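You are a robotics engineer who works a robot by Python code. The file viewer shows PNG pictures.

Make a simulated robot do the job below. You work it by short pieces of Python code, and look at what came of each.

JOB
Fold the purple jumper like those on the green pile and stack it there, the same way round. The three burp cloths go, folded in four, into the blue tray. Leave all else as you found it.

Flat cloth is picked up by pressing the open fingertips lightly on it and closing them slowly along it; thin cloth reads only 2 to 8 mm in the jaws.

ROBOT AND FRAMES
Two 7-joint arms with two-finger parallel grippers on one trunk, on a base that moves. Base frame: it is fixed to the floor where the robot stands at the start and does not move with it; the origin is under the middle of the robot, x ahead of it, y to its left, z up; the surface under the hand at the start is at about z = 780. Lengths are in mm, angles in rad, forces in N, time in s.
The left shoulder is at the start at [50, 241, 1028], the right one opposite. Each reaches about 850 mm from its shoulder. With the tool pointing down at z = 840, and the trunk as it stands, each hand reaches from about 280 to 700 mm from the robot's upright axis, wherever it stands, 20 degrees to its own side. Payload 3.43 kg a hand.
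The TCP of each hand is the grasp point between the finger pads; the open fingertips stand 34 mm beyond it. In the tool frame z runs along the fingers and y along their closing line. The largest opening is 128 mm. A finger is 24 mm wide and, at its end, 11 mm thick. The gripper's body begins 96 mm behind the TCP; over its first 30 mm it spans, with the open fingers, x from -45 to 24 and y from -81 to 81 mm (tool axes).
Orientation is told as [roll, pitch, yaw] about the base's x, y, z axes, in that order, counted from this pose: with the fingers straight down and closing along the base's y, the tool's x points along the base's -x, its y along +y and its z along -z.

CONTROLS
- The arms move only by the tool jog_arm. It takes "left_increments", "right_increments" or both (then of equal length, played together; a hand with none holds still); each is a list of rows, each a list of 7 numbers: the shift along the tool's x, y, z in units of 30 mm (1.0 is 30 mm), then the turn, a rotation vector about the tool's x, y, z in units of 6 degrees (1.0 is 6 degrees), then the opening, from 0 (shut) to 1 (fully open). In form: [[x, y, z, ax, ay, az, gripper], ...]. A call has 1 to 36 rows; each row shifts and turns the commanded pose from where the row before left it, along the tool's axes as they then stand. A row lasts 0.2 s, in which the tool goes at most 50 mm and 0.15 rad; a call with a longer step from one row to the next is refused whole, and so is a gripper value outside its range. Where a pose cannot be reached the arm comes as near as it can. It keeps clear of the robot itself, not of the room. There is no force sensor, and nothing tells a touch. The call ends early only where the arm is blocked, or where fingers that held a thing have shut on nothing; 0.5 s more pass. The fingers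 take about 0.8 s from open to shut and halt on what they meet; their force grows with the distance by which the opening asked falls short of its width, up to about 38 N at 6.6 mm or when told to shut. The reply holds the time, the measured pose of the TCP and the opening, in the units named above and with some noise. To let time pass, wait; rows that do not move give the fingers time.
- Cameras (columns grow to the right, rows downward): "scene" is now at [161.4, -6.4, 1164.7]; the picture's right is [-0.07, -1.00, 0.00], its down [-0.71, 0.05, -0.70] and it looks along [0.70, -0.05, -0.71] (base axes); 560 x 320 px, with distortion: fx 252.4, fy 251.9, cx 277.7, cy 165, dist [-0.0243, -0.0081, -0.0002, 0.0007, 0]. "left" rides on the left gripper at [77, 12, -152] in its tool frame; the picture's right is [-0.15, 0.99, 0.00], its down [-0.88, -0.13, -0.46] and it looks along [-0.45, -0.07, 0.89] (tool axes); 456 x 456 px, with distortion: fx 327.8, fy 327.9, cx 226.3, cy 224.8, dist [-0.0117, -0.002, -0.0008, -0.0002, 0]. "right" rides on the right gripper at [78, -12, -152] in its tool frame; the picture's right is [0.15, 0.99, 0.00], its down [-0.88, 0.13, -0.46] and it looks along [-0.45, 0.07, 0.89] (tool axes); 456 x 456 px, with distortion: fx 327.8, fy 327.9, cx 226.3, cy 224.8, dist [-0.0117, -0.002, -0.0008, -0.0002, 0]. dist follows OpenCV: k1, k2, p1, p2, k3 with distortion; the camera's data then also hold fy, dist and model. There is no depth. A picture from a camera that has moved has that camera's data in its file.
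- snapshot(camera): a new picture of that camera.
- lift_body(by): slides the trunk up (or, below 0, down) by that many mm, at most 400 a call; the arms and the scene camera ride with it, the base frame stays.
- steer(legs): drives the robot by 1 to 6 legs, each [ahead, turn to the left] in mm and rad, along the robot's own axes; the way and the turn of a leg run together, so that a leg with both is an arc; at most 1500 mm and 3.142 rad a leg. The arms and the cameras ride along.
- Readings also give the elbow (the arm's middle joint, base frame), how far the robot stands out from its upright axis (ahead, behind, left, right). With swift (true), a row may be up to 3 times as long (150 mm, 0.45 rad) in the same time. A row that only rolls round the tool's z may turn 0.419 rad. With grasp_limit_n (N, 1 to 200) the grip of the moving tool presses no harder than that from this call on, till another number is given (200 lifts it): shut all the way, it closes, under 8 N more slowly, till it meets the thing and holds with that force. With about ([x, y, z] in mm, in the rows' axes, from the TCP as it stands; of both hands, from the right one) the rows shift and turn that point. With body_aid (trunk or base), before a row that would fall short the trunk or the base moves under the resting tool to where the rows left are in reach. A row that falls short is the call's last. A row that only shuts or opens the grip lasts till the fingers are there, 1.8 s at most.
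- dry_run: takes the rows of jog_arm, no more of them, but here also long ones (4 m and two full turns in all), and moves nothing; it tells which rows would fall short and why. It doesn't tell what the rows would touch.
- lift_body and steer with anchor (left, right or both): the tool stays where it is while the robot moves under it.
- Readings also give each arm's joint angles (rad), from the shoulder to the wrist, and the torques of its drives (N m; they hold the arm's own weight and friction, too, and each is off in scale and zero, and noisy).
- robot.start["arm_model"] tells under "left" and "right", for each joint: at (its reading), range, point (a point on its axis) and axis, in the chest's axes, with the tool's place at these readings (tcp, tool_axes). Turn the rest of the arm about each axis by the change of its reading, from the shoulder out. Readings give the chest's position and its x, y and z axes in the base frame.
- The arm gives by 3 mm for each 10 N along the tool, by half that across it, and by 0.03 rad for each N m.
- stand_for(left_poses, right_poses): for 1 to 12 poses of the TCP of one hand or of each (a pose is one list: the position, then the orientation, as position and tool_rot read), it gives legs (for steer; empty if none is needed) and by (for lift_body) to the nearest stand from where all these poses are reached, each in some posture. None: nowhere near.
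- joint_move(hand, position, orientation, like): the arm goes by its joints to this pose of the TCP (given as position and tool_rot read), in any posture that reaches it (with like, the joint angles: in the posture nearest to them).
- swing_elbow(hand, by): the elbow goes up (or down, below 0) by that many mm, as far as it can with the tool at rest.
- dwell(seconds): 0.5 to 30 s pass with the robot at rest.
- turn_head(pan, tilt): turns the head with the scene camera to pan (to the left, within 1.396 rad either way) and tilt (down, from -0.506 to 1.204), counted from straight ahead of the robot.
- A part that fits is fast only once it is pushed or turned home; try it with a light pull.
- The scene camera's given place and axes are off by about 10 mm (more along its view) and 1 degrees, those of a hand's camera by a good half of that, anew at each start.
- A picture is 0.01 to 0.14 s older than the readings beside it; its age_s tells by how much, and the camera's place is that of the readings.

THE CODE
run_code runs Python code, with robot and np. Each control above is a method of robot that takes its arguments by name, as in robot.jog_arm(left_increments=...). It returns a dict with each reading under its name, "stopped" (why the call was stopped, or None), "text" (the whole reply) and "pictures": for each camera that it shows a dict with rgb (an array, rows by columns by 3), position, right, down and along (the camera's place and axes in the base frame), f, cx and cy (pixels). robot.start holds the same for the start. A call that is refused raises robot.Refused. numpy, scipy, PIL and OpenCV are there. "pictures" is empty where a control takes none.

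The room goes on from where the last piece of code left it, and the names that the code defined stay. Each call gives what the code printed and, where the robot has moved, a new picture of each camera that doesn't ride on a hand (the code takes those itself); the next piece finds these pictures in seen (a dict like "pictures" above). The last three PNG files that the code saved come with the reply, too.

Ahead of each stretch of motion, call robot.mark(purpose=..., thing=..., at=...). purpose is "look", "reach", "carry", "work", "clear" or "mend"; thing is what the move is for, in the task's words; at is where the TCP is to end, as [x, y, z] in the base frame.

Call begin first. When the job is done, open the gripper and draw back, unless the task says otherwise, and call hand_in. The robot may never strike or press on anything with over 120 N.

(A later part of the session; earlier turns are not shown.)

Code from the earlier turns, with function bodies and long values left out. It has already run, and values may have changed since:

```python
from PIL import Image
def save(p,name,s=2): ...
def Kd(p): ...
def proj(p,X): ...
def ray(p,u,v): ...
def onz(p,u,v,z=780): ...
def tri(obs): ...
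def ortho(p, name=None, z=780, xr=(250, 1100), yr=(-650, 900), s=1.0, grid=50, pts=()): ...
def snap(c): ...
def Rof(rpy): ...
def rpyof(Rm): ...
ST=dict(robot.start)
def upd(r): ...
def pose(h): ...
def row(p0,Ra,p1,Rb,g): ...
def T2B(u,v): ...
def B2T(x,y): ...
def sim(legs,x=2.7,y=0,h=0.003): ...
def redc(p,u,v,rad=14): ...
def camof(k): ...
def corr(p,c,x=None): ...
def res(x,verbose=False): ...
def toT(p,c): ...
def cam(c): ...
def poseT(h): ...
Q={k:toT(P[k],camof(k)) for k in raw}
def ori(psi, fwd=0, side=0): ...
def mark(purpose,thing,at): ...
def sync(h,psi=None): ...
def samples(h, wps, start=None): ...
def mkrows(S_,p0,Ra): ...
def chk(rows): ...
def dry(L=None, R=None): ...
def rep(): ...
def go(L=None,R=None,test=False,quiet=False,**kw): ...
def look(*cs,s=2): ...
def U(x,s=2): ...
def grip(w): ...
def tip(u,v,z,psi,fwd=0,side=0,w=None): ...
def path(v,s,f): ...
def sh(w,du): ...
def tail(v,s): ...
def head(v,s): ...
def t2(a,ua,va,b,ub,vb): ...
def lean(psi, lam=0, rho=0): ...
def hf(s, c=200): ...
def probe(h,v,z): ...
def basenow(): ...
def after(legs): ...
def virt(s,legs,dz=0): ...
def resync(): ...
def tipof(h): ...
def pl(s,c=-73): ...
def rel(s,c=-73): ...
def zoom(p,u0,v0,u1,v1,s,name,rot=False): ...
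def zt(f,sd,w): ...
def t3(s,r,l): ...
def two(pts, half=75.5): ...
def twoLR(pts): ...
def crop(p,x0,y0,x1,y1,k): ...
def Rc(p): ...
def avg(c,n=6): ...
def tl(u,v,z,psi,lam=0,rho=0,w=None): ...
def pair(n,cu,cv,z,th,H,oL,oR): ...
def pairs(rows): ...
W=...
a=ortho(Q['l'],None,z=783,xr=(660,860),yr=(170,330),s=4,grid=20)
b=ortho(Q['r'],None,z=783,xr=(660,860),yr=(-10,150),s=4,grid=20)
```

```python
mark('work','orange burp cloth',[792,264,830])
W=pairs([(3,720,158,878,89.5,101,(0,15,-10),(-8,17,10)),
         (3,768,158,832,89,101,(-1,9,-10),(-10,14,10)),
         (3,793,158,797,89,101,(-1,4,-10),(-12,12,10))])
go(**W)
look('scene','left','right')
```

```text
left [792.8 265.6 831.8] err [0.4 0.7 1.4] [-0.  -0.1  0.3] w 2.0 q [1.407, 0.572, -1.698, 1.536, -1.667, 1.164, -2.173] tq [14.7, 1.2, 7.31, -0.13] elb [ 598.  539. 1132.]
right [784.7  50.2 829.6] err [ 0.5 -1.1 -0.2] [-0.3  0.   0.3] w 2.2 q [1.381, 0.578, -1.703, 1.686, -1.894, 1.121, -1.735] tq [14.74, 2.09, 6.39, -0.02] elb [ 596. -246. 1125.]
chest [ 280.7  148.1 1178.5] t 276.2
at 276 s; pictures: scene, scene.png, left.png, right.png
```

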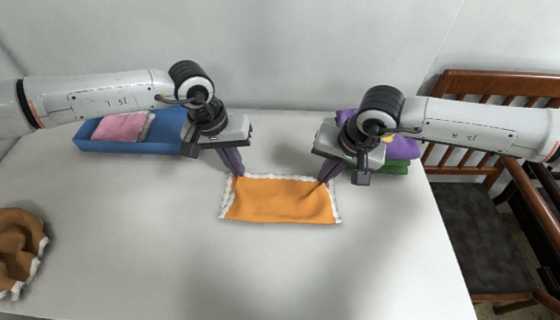

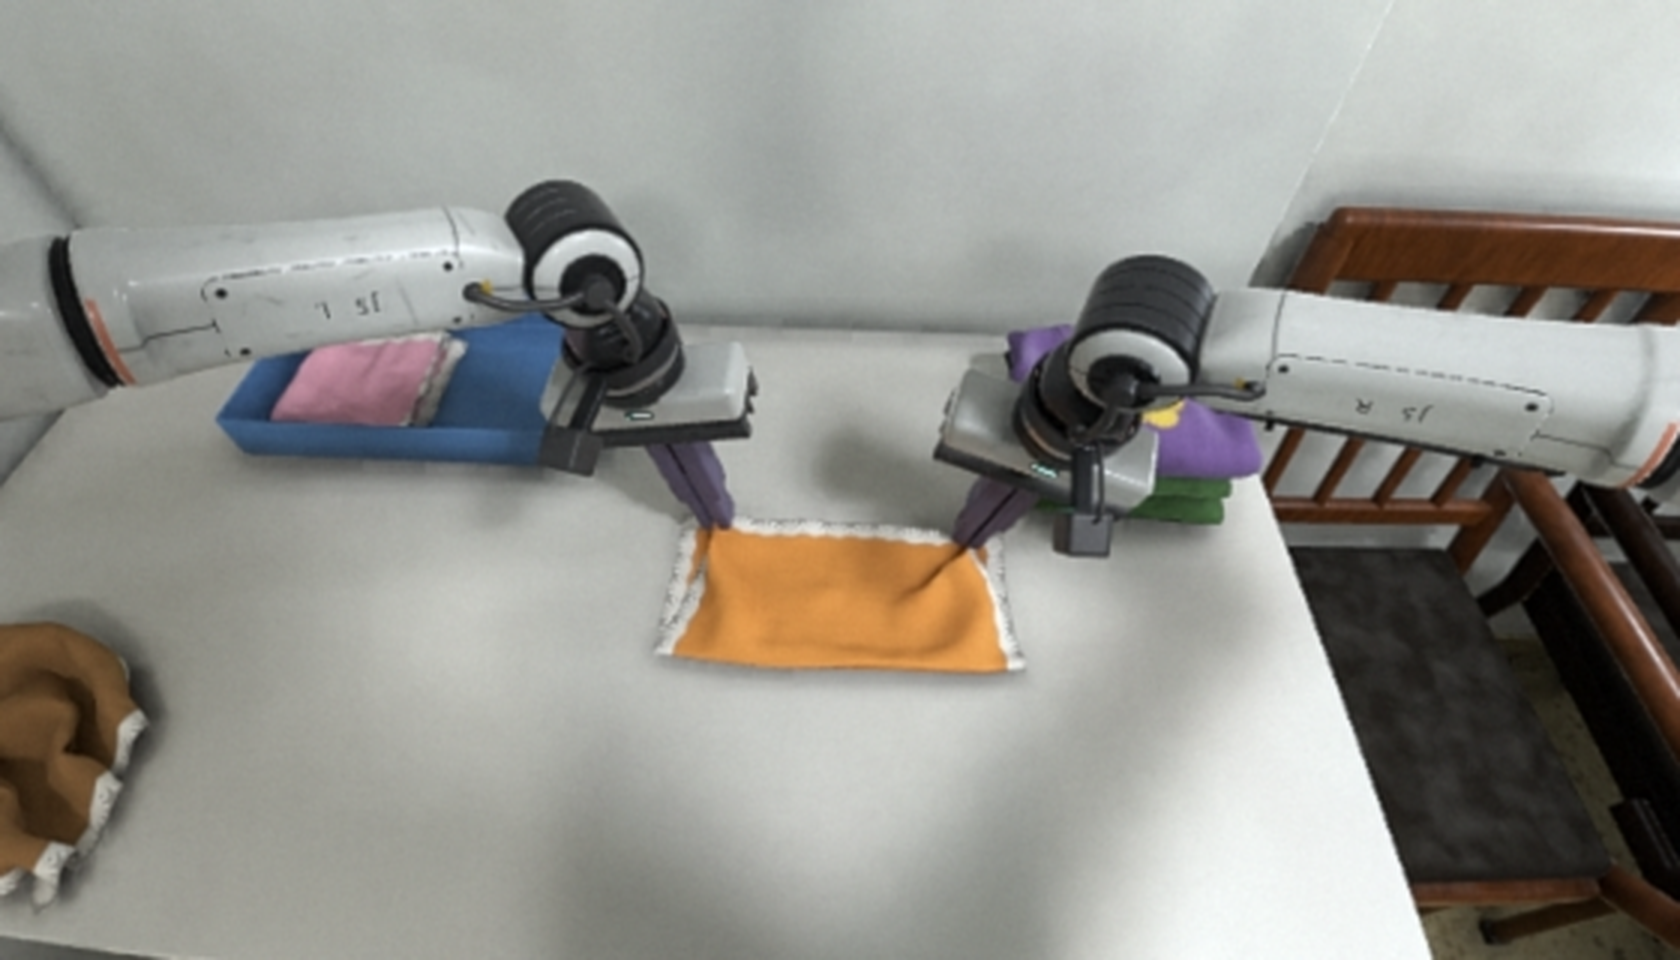

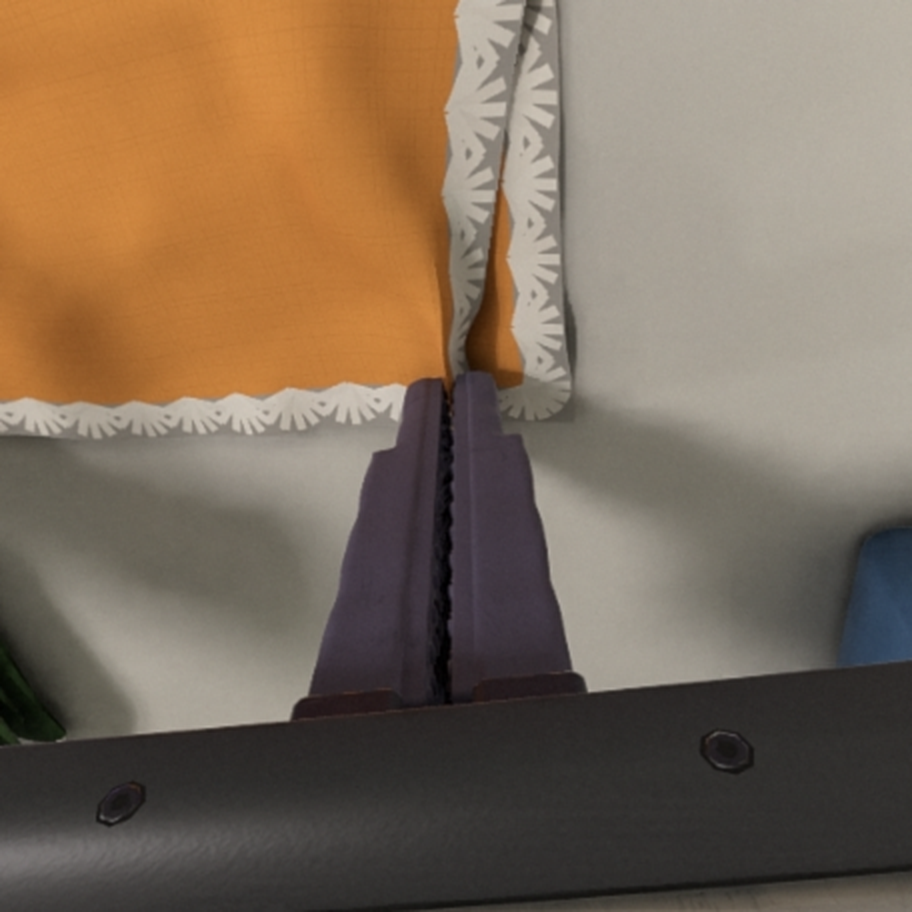

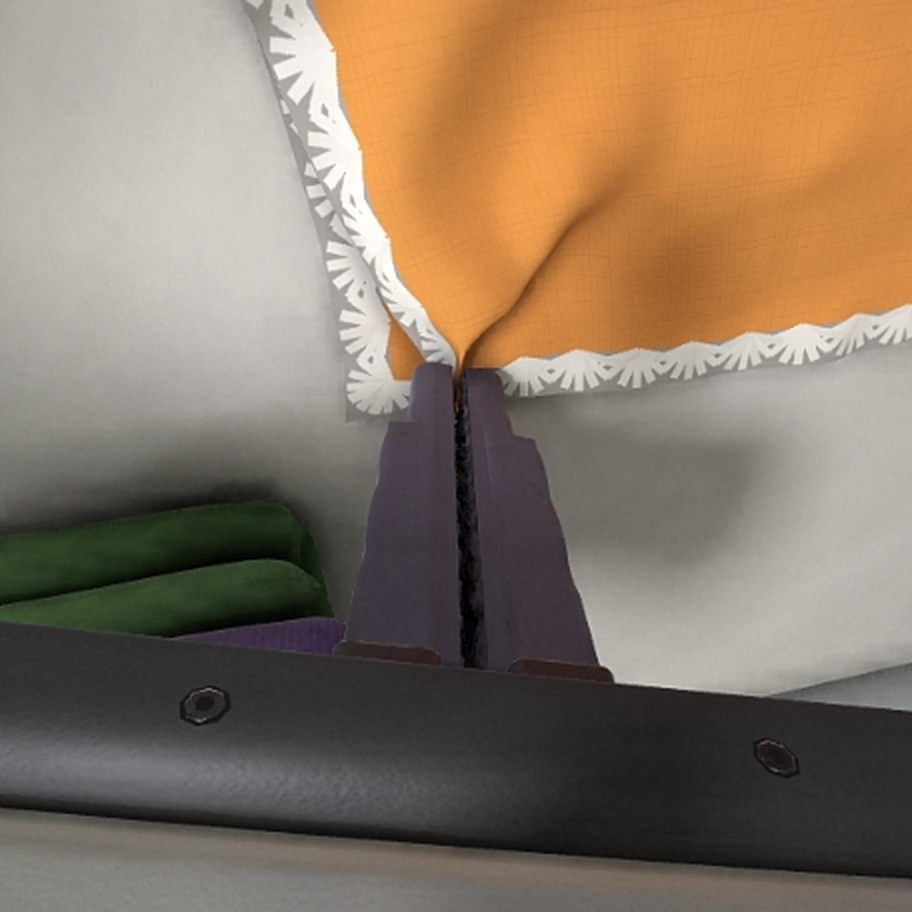

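```python
mark('clear','orange burp cloth',[793,290,850])
go(L=[(3,tip(795,267,797,-1,4,-10,20)),(3,tip(795,285,815,-1,6,-10,30))],R=[(3,tip(790,49,797,-12,12,10,20)),(3,tip(786,36,815,-10,12,10,28))],quiet=True)
mark('reach','orange burp cloth',[782,270,863])
go(L=[(3,tip(760,302,858,0,18,-6,34)),(4,tip(700,294,846,0,34,0,36)),(2,tip(686,287,824,0,38,0,36))],
   R=[(2,tip(784,52,852,-8,12,9,32)),(4,tip(786,195,860,-3,12,4,38)),(3,tip(788,272,826,0,13,1,38))])
look('scene','right','left')
a=ortho(Q['r'],None,z=786,xr=(640,840),yr=(200,340),s=4,grid=20)
b=ortho(Q['l'],None,z=786,xr=(640,840),yr=(200,340),s=4,grid=20)
Image.fromarray(np.hstack([a,b])).save('o1.png')
```

```text
left [665.1 288.  852.1] err [-0.   1.   1.3] [0.1 0.1 0.1] w 36.5 q [1.339, 0.7, -1.97, 2.41, -2.749, 1.545, -1.255] tq [9.83, 2.66, 5.69, 1.83] elb [ 572.  574. 1112.]
right [780.3 270.8 858.5] err [-0.1 -0.7 -0.6] [-0.1 -0.1  0. ] w 37.2 q [1.449, -0.201, -1.717, 1.084, -1.841, 1.337, -1.798] tq [15.24, 0.91, 5.42, -0.9] elb [ 628.  -12. 1138.]
chest [ 280.7  148.1 1177.2] t 280.6
at 281 s; pictures: scene, right.png, left.png, o1.png
```

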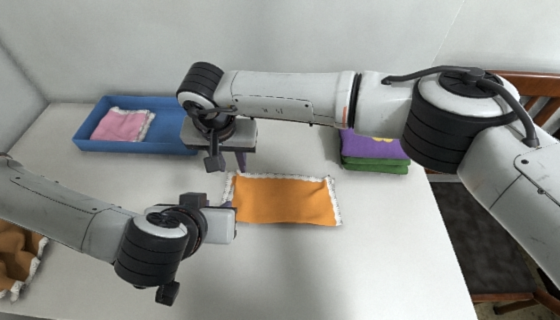

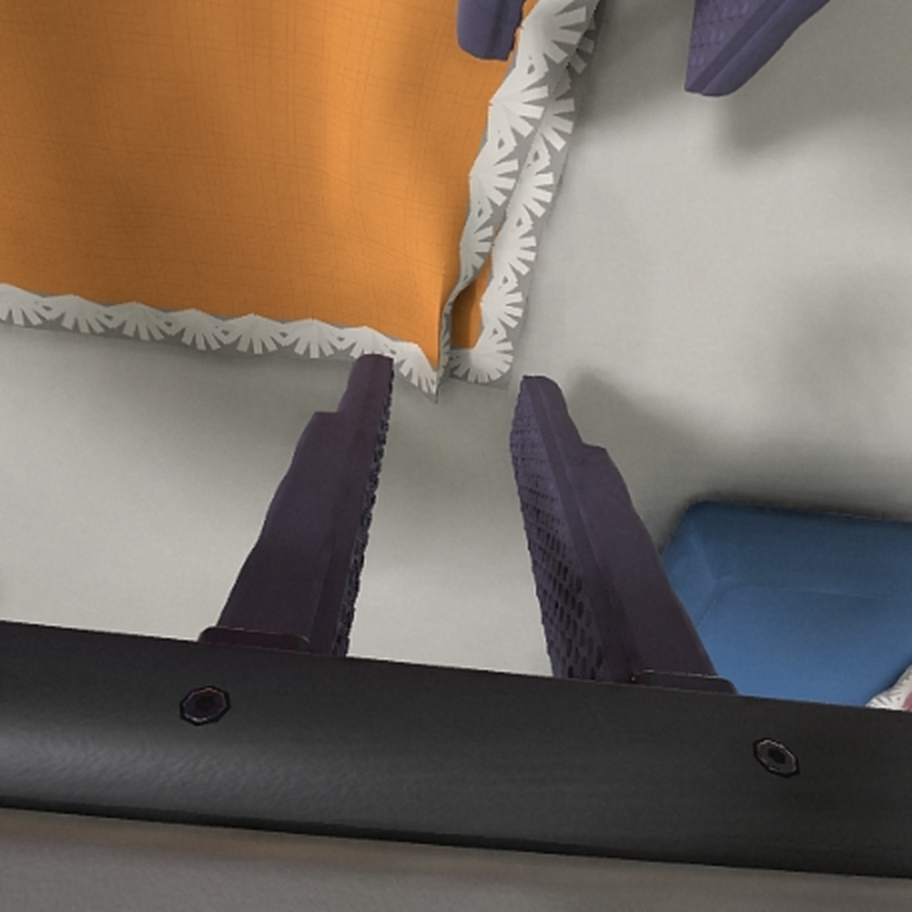

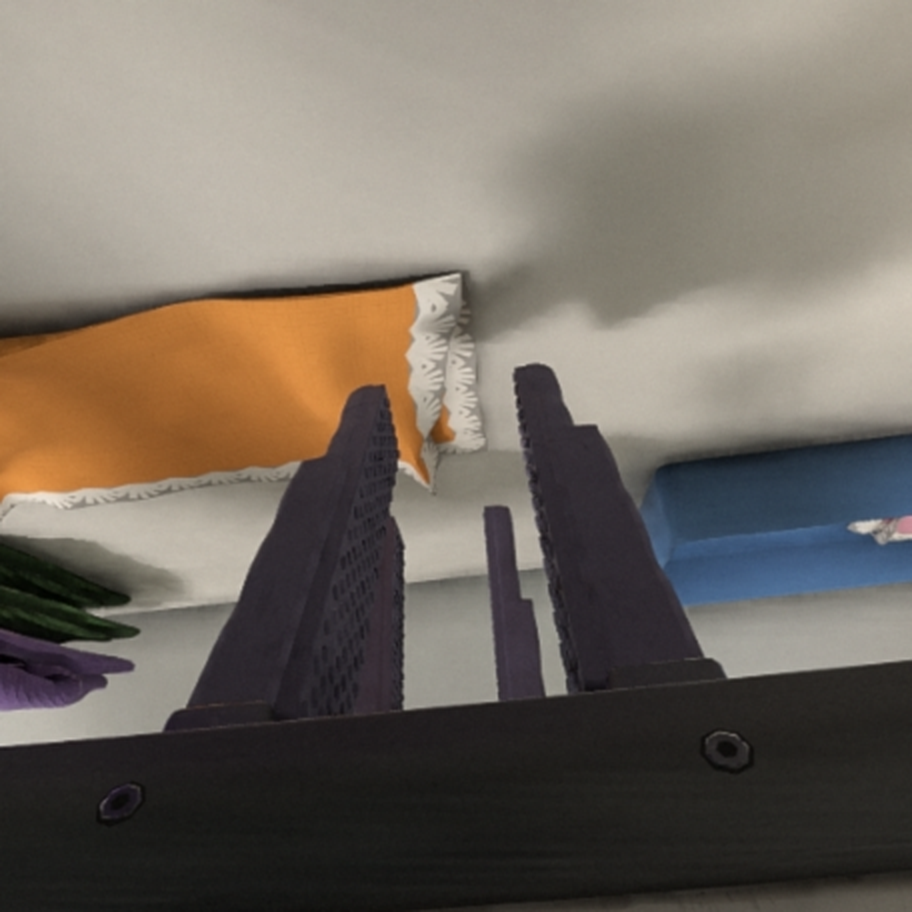

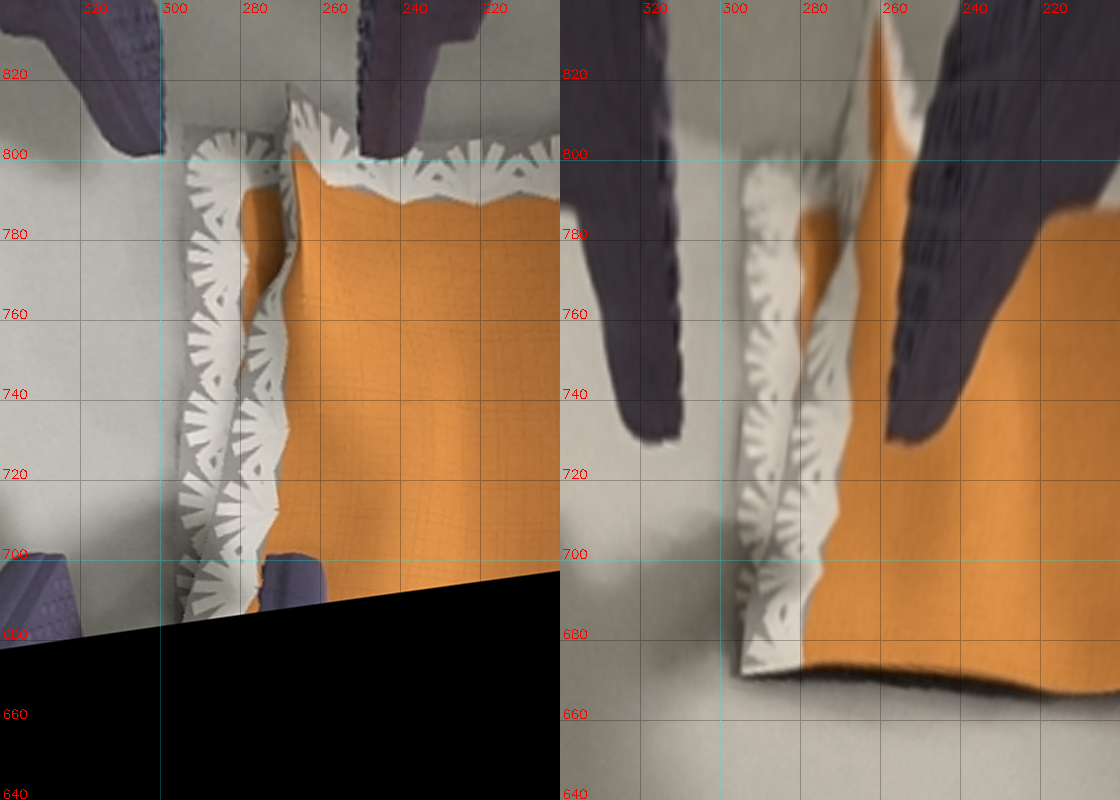

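```python
mark('reach','orange burp cloth',[784,281,817])
Ld=[(2,tip(690,287,802,0,38,0,35)),(2,tip(694,287,zt(38,0,0)-1.8,0,38,0,34))]
Rd=[(2,tip(791,277,803,0,14,.5,38)),(2,tip(793,281,zt(14,0,0)-1.5,0,14,0,38))]
go(L=Ld,R=Rd)
look('right','left')
```

```text
left [672.9 287.4 816.3] err [-0.2  0.4  1.7] [0.1 0.1 0.1] w 33.5 q [1.274, 0.681, -2.016, 2.311, -2.838, 1.477, -1.243] tq [9.79, 2.28, 5.62, 2.62] elb [ 569.  570. 1095.]
right [785.2 279.9 817.7] err [ 0.5 -1.1  1.1] [-0.3  0.1 -0.1] w 37.5 q [1.374, -0.281, -1.773, 0.941, -1.881, 1.276, -1.833] tq [14.15, 0.79, 4.18, -0.42] elb [ 617.   11. 1116.]
chest [ 280.4  148.  1177.3] t 281.9
at 282 s; pictures: scene, right.png, left.png
```

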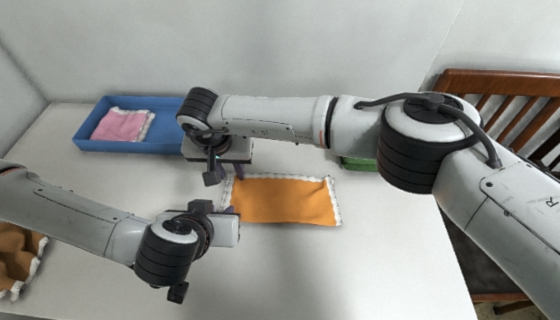

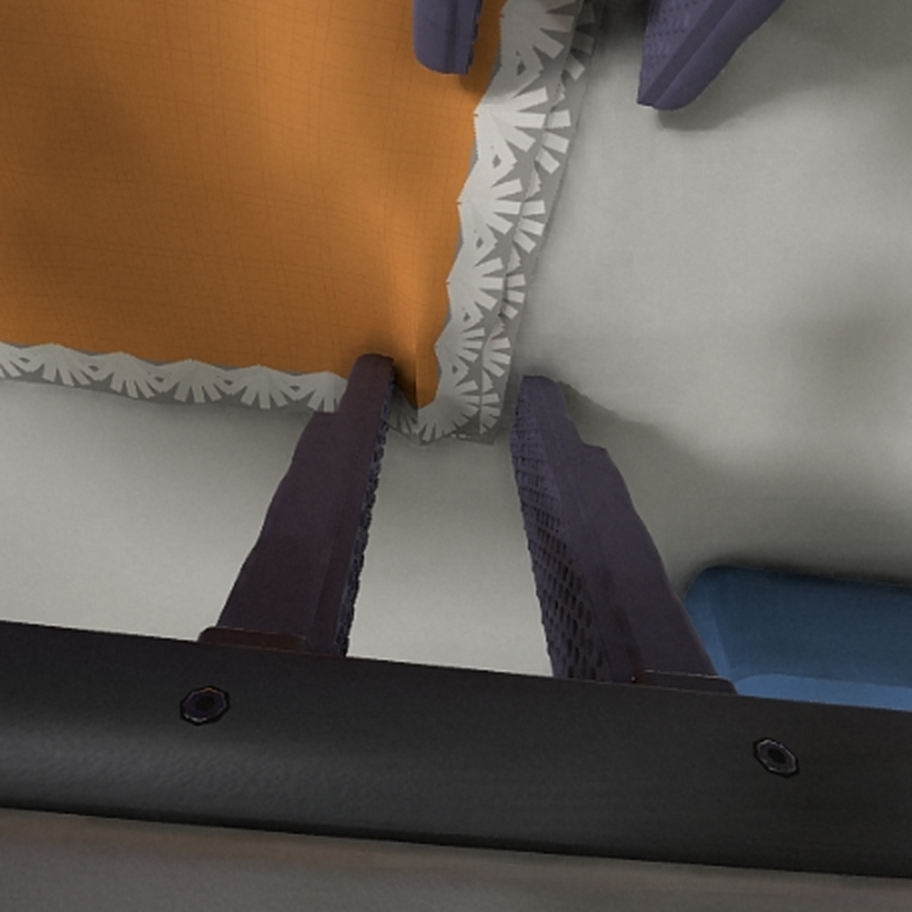

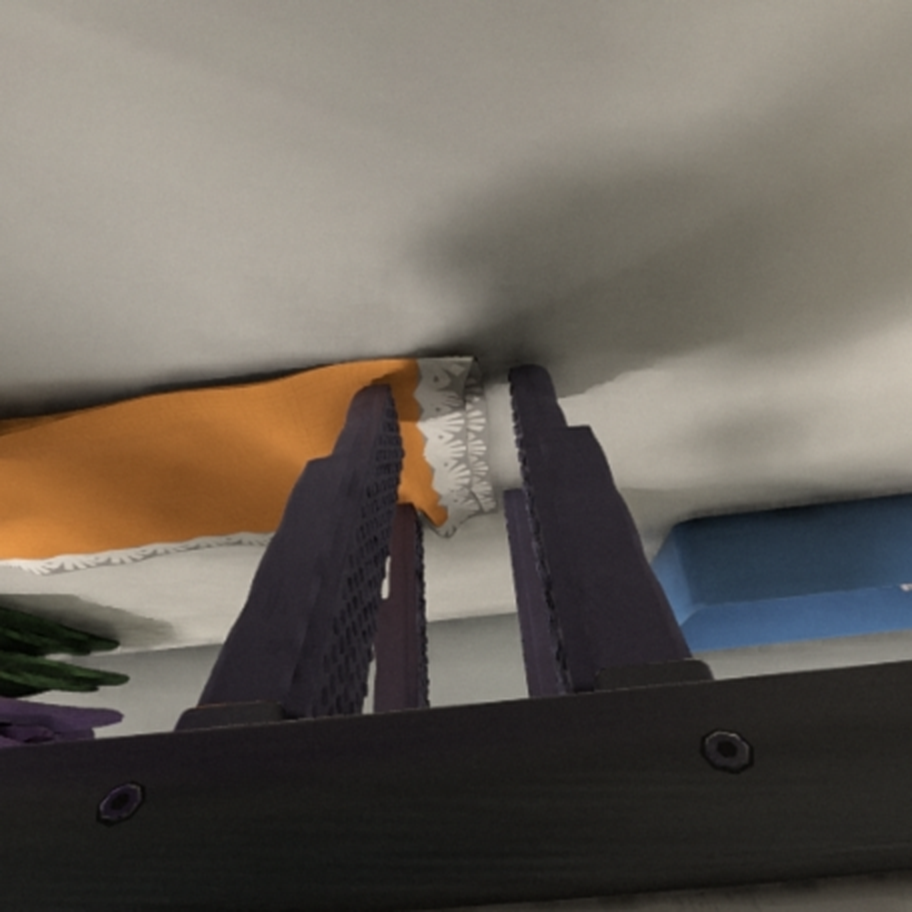

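```python
mark('work','orange burp cloth',[784,274,817])
go(L=[(6,tip(694,280,zt(38,0,0)-2.0,0,38,0,0))],R=[(6,tip(793,274,zt(14,0,0)-1.6,0,14,0,0))])
assert ST['left_gripper_width']>1.5 and ST['right_gripper_width']>1.5
mark('work','orange burp cloth',[785,135,927])
La=[(2,tip(694,273,821,0,38,0)),(2,tip(694,245,868,0,37,2)),(2,tip(693,195,898,0,36,5)),(2,tip(692,142,899,0,35,8))]
Ra=[(2,tip(793,267,817,0,14,0)),(2,tip(793,240,864,0,14,2)),(2,tip(792,192,894,0,13,5)),(2,tip(791,142,895,0,12,9))]
go(L=La,R=Ra)
look('scene','right','left')
a=ortho(Q['r'],None,z=785,xr=(630,850),yr=(-10,210),s=3.6,grid=20)
b=ortho(Q['l'],None,z=785,xr=(630,850),yr=(-10,210),s=3.6,grid=20)
Image.fromarray(np.hstack([a,b])).save('o1.png')
```

```text
left [673.5 280.3 816.3] err [0.4 0.3 1.9] [ 0.1 -0.2  0.1] w 2.0 q [1.267, 0.651, -2.007, 2.3, -2.833, 1.496, -1.234] tq [8.49, 1.0, 4.9, 2.24] elb [ 575.  562. 1092.]
right [784.4 274.1 817.9] err [-0.4  0.1  1.4] [-0.1 -0.2  0.2] w 4.5 q [1.381, -0.251, -1.778, 0.988, -1.888, 1.272, -1.813] tq [13.3, 1.84, 3.51, -1.08] elb [ 619.    2. 1117.]
chest [ 280.3  148.  1177.2] t 283.5
left [673.1 138.5 927.6] err [0.6 0.4 1. ] [ 0.1 -0.1  0.1] w 2.0 q [1.618, 0.051, -1.801, 2.049, -2.135, 1.73, -1.168] tq [11.1, 2.0, 7.08, -0.15] elb [ 641.  386. 1186.]
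right [784.1 136.4 928. ] err [ 0.2 -0.4  0.2] [ 0.  -0.1  0. ] w 4.2 q [1.557, 0.349, -1.618, 1.625, -1.749, 1.311, -1.826] tq [16.03, 2.02, 6.57, -1.15] elb [ 629. -181. 1172.]
chest [ 280.6  148.  1176.5] t 285.5
at 286 s; pictures: scene, right.png, left.png, o1.png
```

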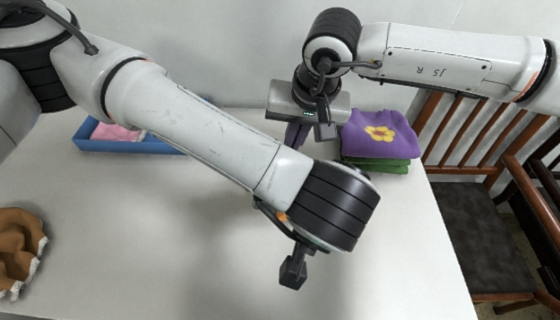

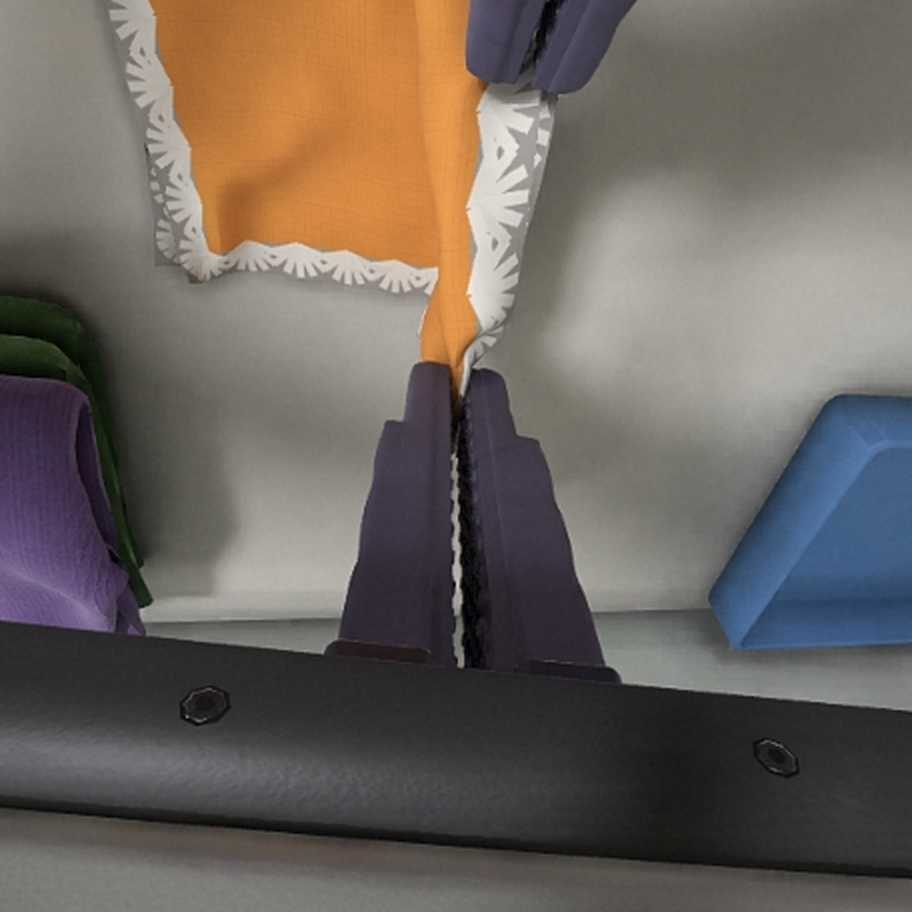

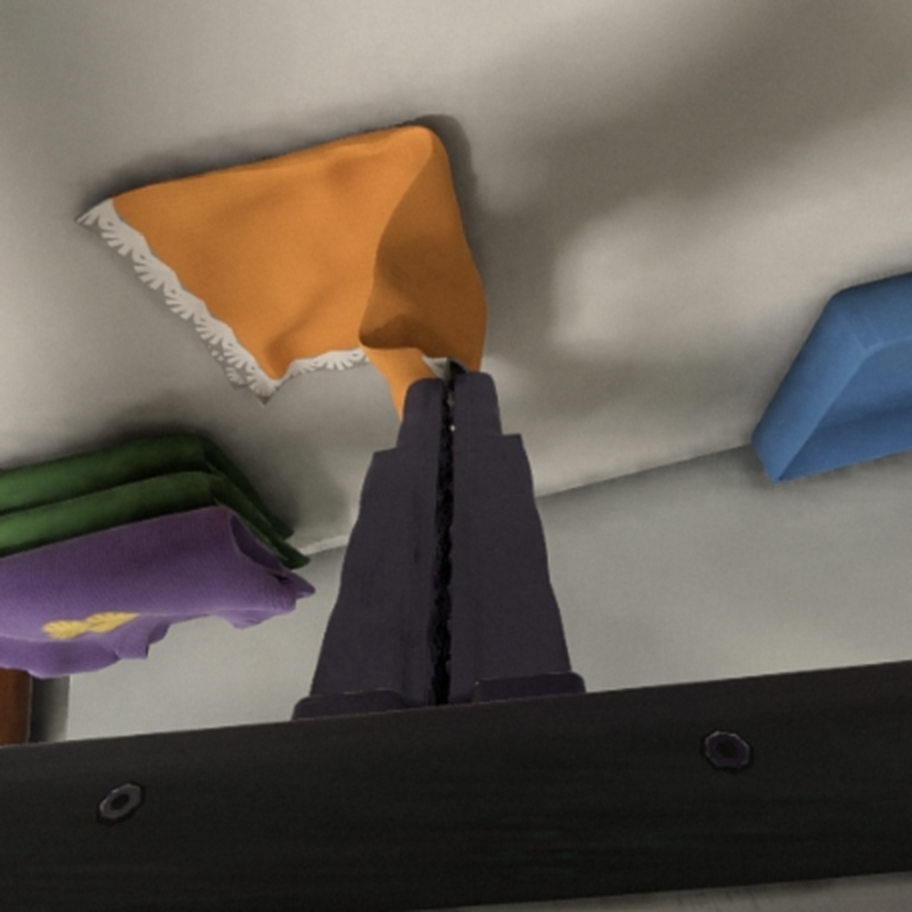

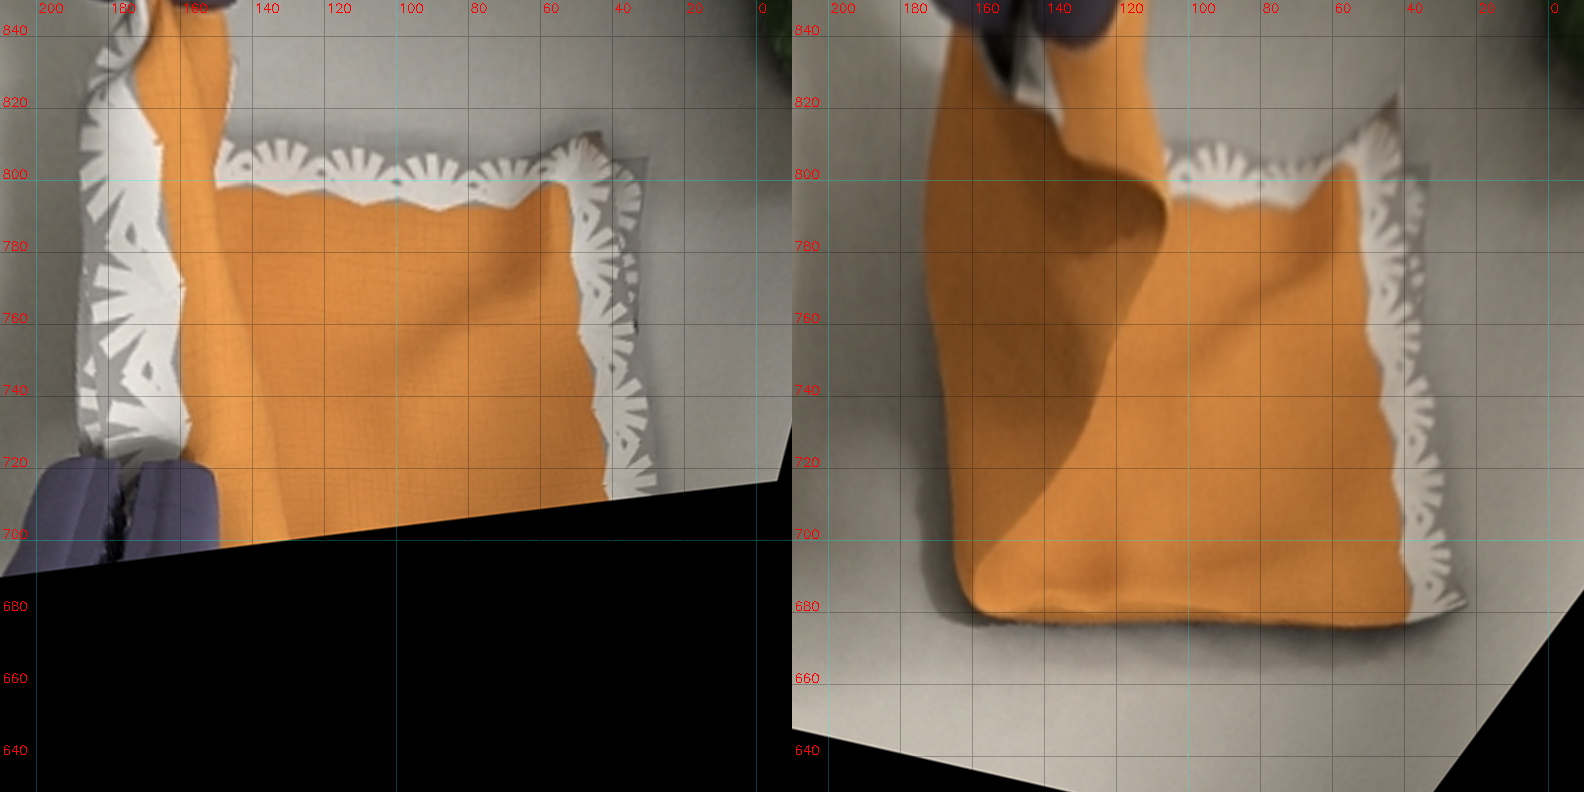

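```python
mark('work','orange burp cloth',[786,54,835])
Lb=[(2,tip(692,102,873,0,35,12)),(2,tip(693,73,835,0,35,16)),(2,tip(693,62,808,0,35,17))]
Rb=[(2,tip(792,103,868,0,12,14)),(2,tip(792,74,829,0,11,20)),(2,tip(792,63,802,0,11,22))]
go(L=Lb,R=Rb)
look('scene','right','left')
```

```text
left [673.9  54.7 836.1] err [0.4 0.8 1.5] [-0.   0.1  0.1] w 2.0 q [1.304, -0.295, -1.88, 1.518, -2.323, 1.784, -1.344] tq [10.61, -1.59, 6.66, 0.3] elb [ 610.  280. 1096.]
right [785.5  49.4 832.8] err [-0.  -1.1 -0.1] [-0.2  0.   0.2] w 4.2 q [1.304, 0.696, -1.627, 1.693, -1.77, 0.949, -2.098] tq [14.62, 3.14, 6.4, 0.75] elb [ 572. -278. 1111.]
chest [ 280.6  148.  1178.6] t 287.8
at 288 s; pictures: scene, scene.png, right.png, left.png
```

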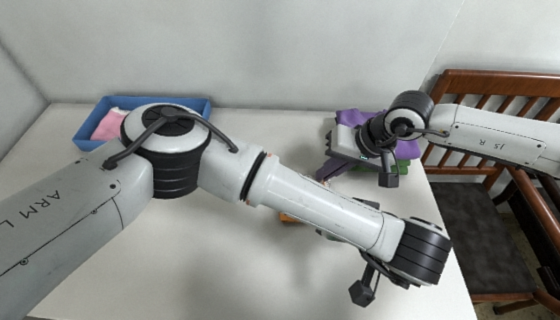

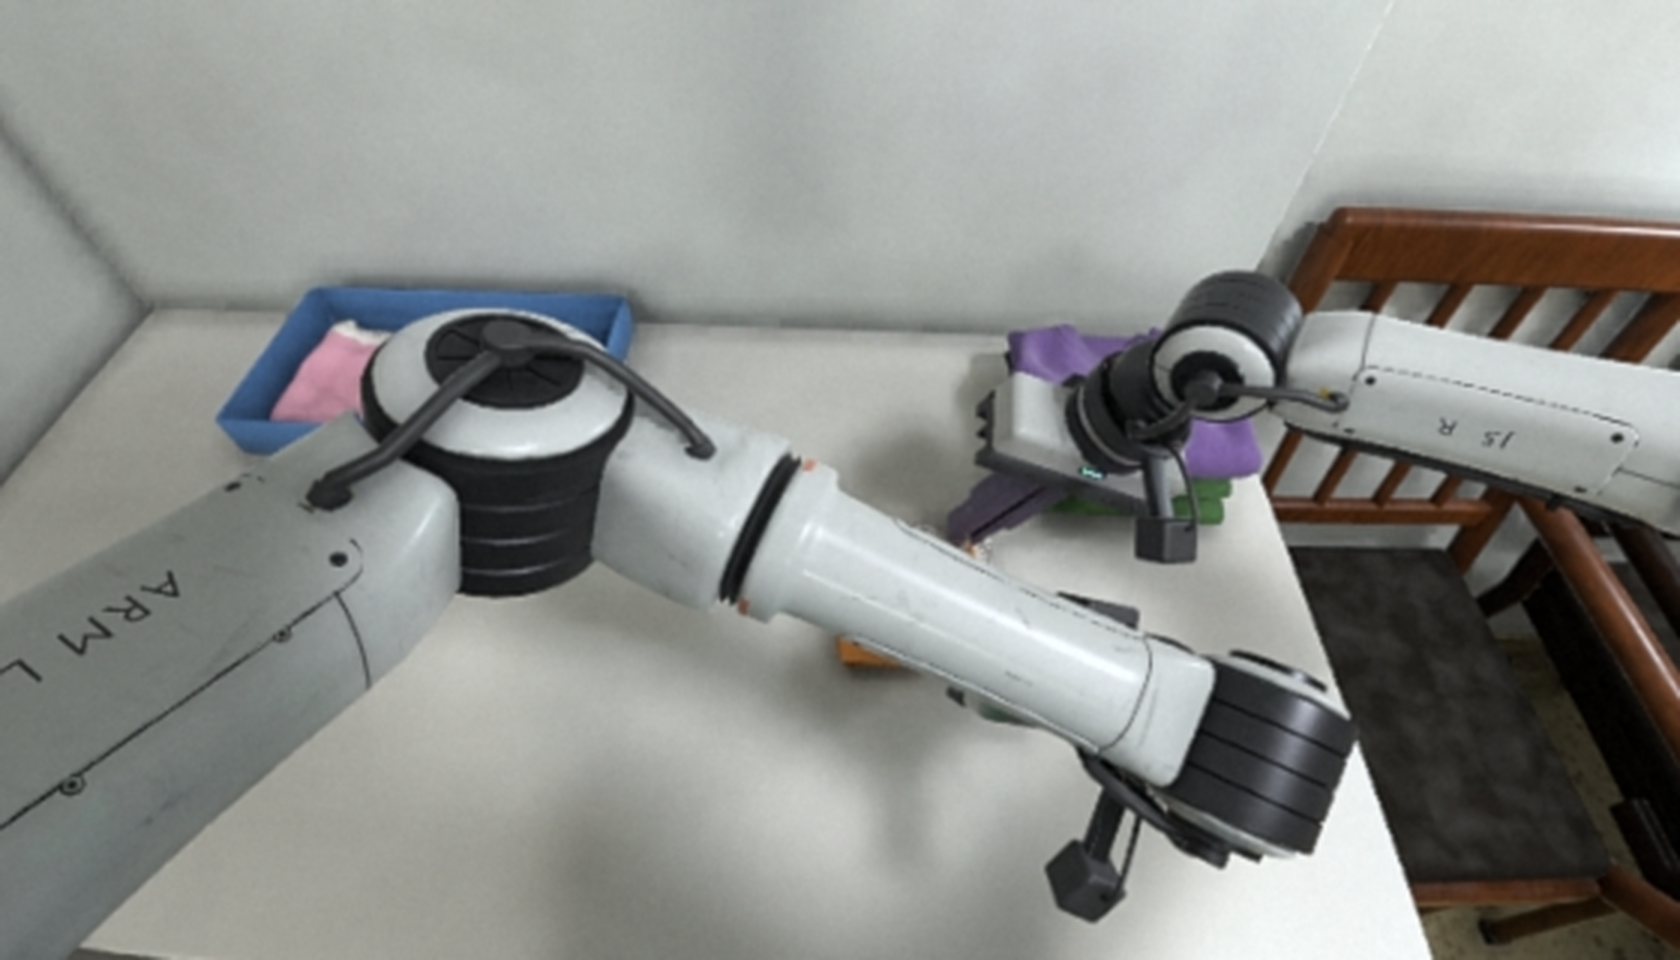

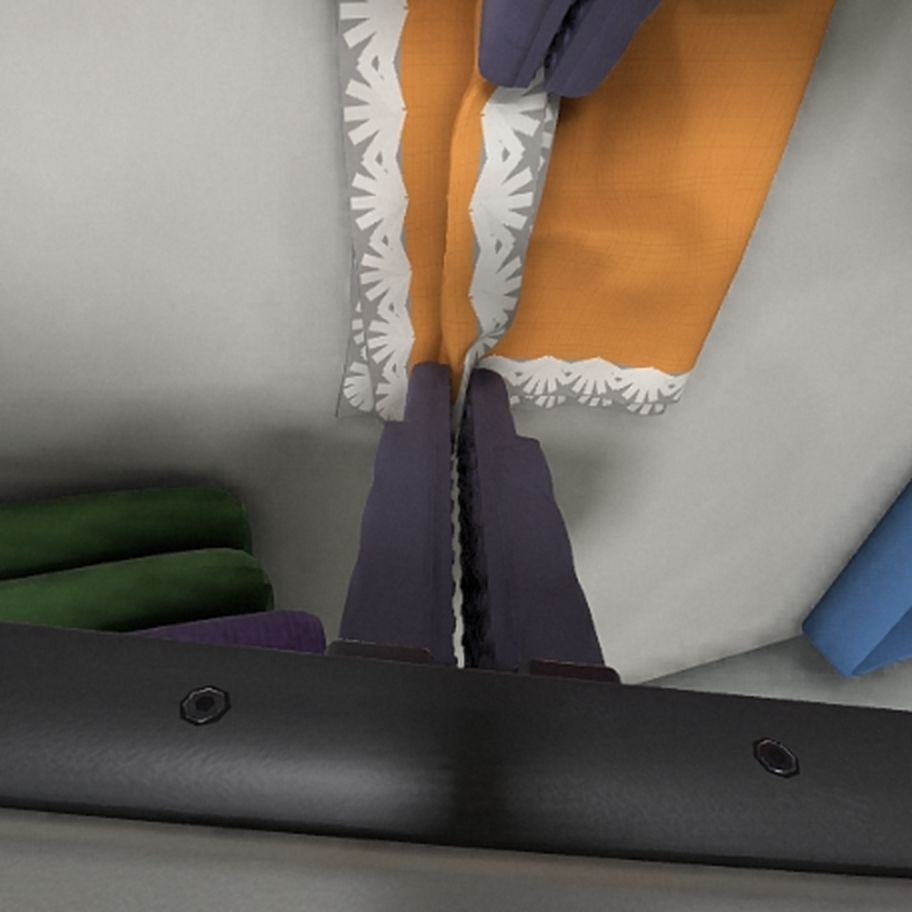

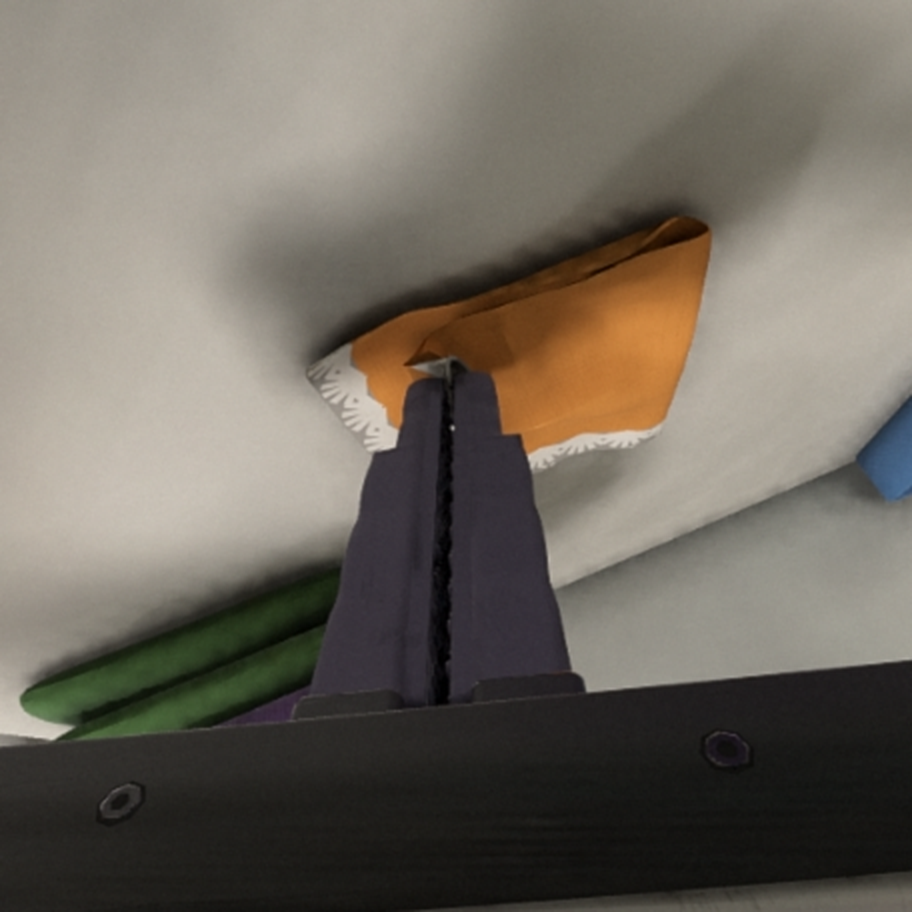

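```python
mark('clear','orange burp cloth',[780,20,862])
Lq=[(3,tip(693,55,807,0,35,14,20)),(3,tip(693,26,805,0,35,5,20)),(2,tip(690,14,828,0,34,1,22))]
Rq=[(3,tip(792,56,800,0,11,18,18)),(3,tip(790,26,796,0,11,8,18)),(2,tip(785,12,822,0,11,4,18))]
go(L=Lq,R=Rq,quiet=True)
Q['r0']=cam('right'); Q['l0']=cam('left'); save(Q['r0'],'right0.png',2); save(Q['l0'],'left0.png',2)
a=ortho(Q['r0'],None,z=795,xr=(630,850),yr=(-20,200),s=3.6,grid=20)
b=ortho(Q['l0'],None,z=795,xr=(630,850),yr=(-20,200),s=3.6,grid=20)
Image.fromarray(np.hstack([a,b])).save('o1.png')
```

```text
at 290 s; pictures: scene, right0.png, left0.png, o1.png
```

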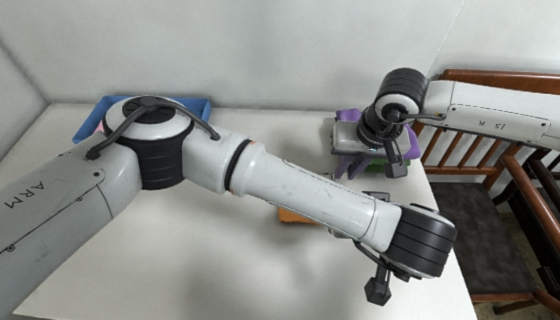

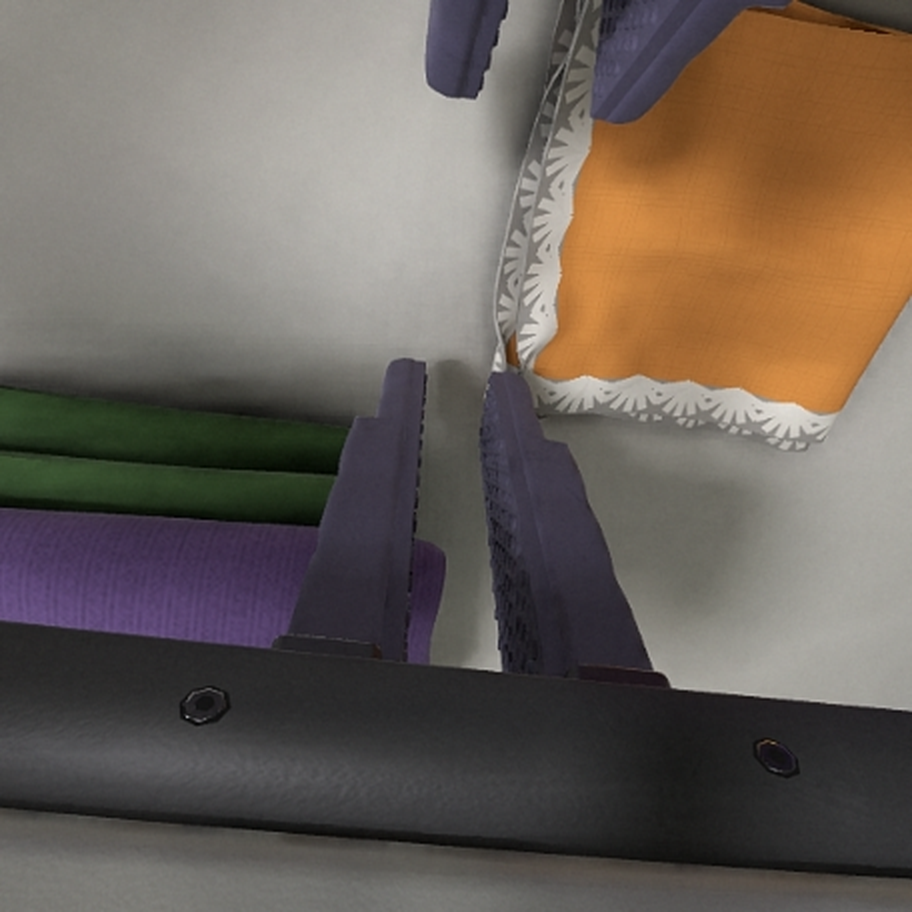

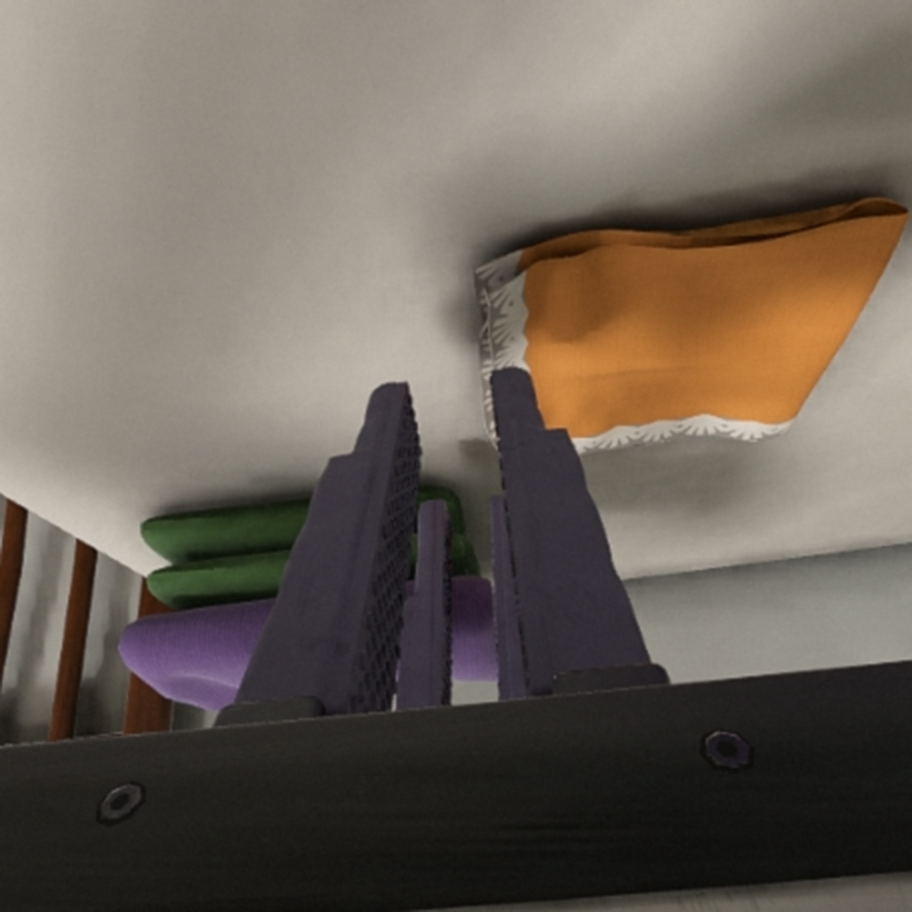

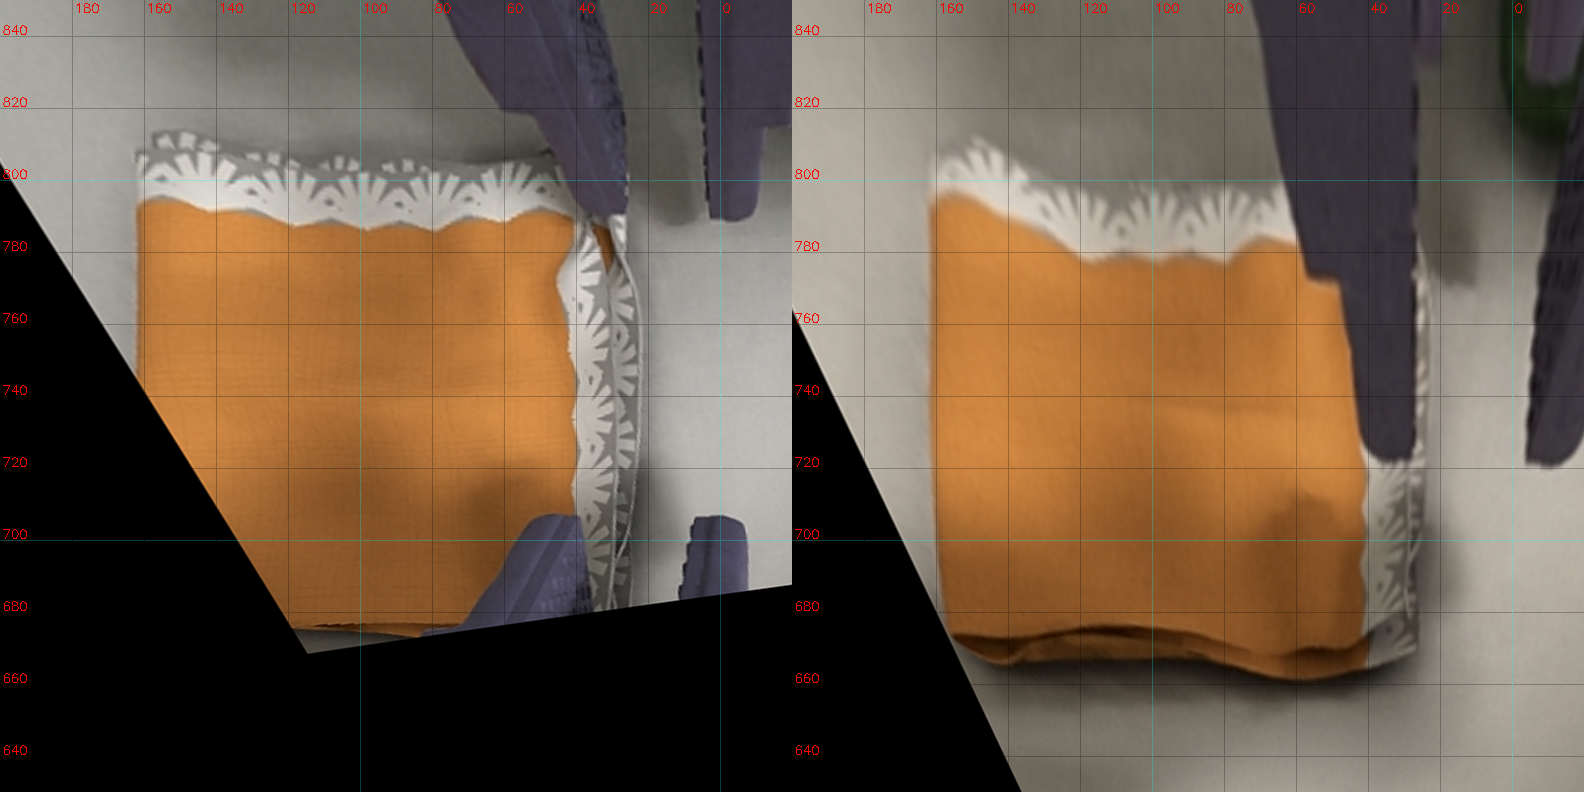

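```python
mark('reach','orange burp cloth',[733,155,820])
Lw=[(2,tip(698,45,848,0,33,-1,26)),(3,tip(737,135,843,0,31,-6,34)),(2,tip(749,154,812,0,30,-8,36)),(2,tip(750,151,791.2,0,30,-8,36))]
Rw=[(2,tip(778,-5,856,0,11,4,22)),(3,tip(750,-58,893,0,10,5,30)),(2,tip(735,-75,900,0,10,6,34))]
go(L=Lw,R=Rw,quiet=True)
mark('work','orange burp cloth',[733,148,818])
go(L=[(6,tip(750,144,789.4,0,30,-8,0))])
look('right','left')
```

```text
left [733.5 149.  820.2] err [0.5 0.9 1.6] [ 0.3 -0.1  0.2] w 7.2 q [1.272, 0.328, -1.784, 1.899, -2.496, 1.328, -1.342] tq [12.45, 0.12, 6.85, 0.99] elb [ 616.  470. 1086.]
right [729.9 -79.4 933.6] err [ 0.8 -0.9  0.3] [ 0.1 -0.1  0.1] w 34.2 q [1.562, 1.016, -1.606, 2.019, -1.688, 1.351, -2.119] tq [11.94, 2.28, 6.22, -0.82] elb [ 510. -346. 1176.]
chest [ 280.7  148.1 1178.3] t 293.8
at 294 s; pictures: scene, right.png, left.png
```

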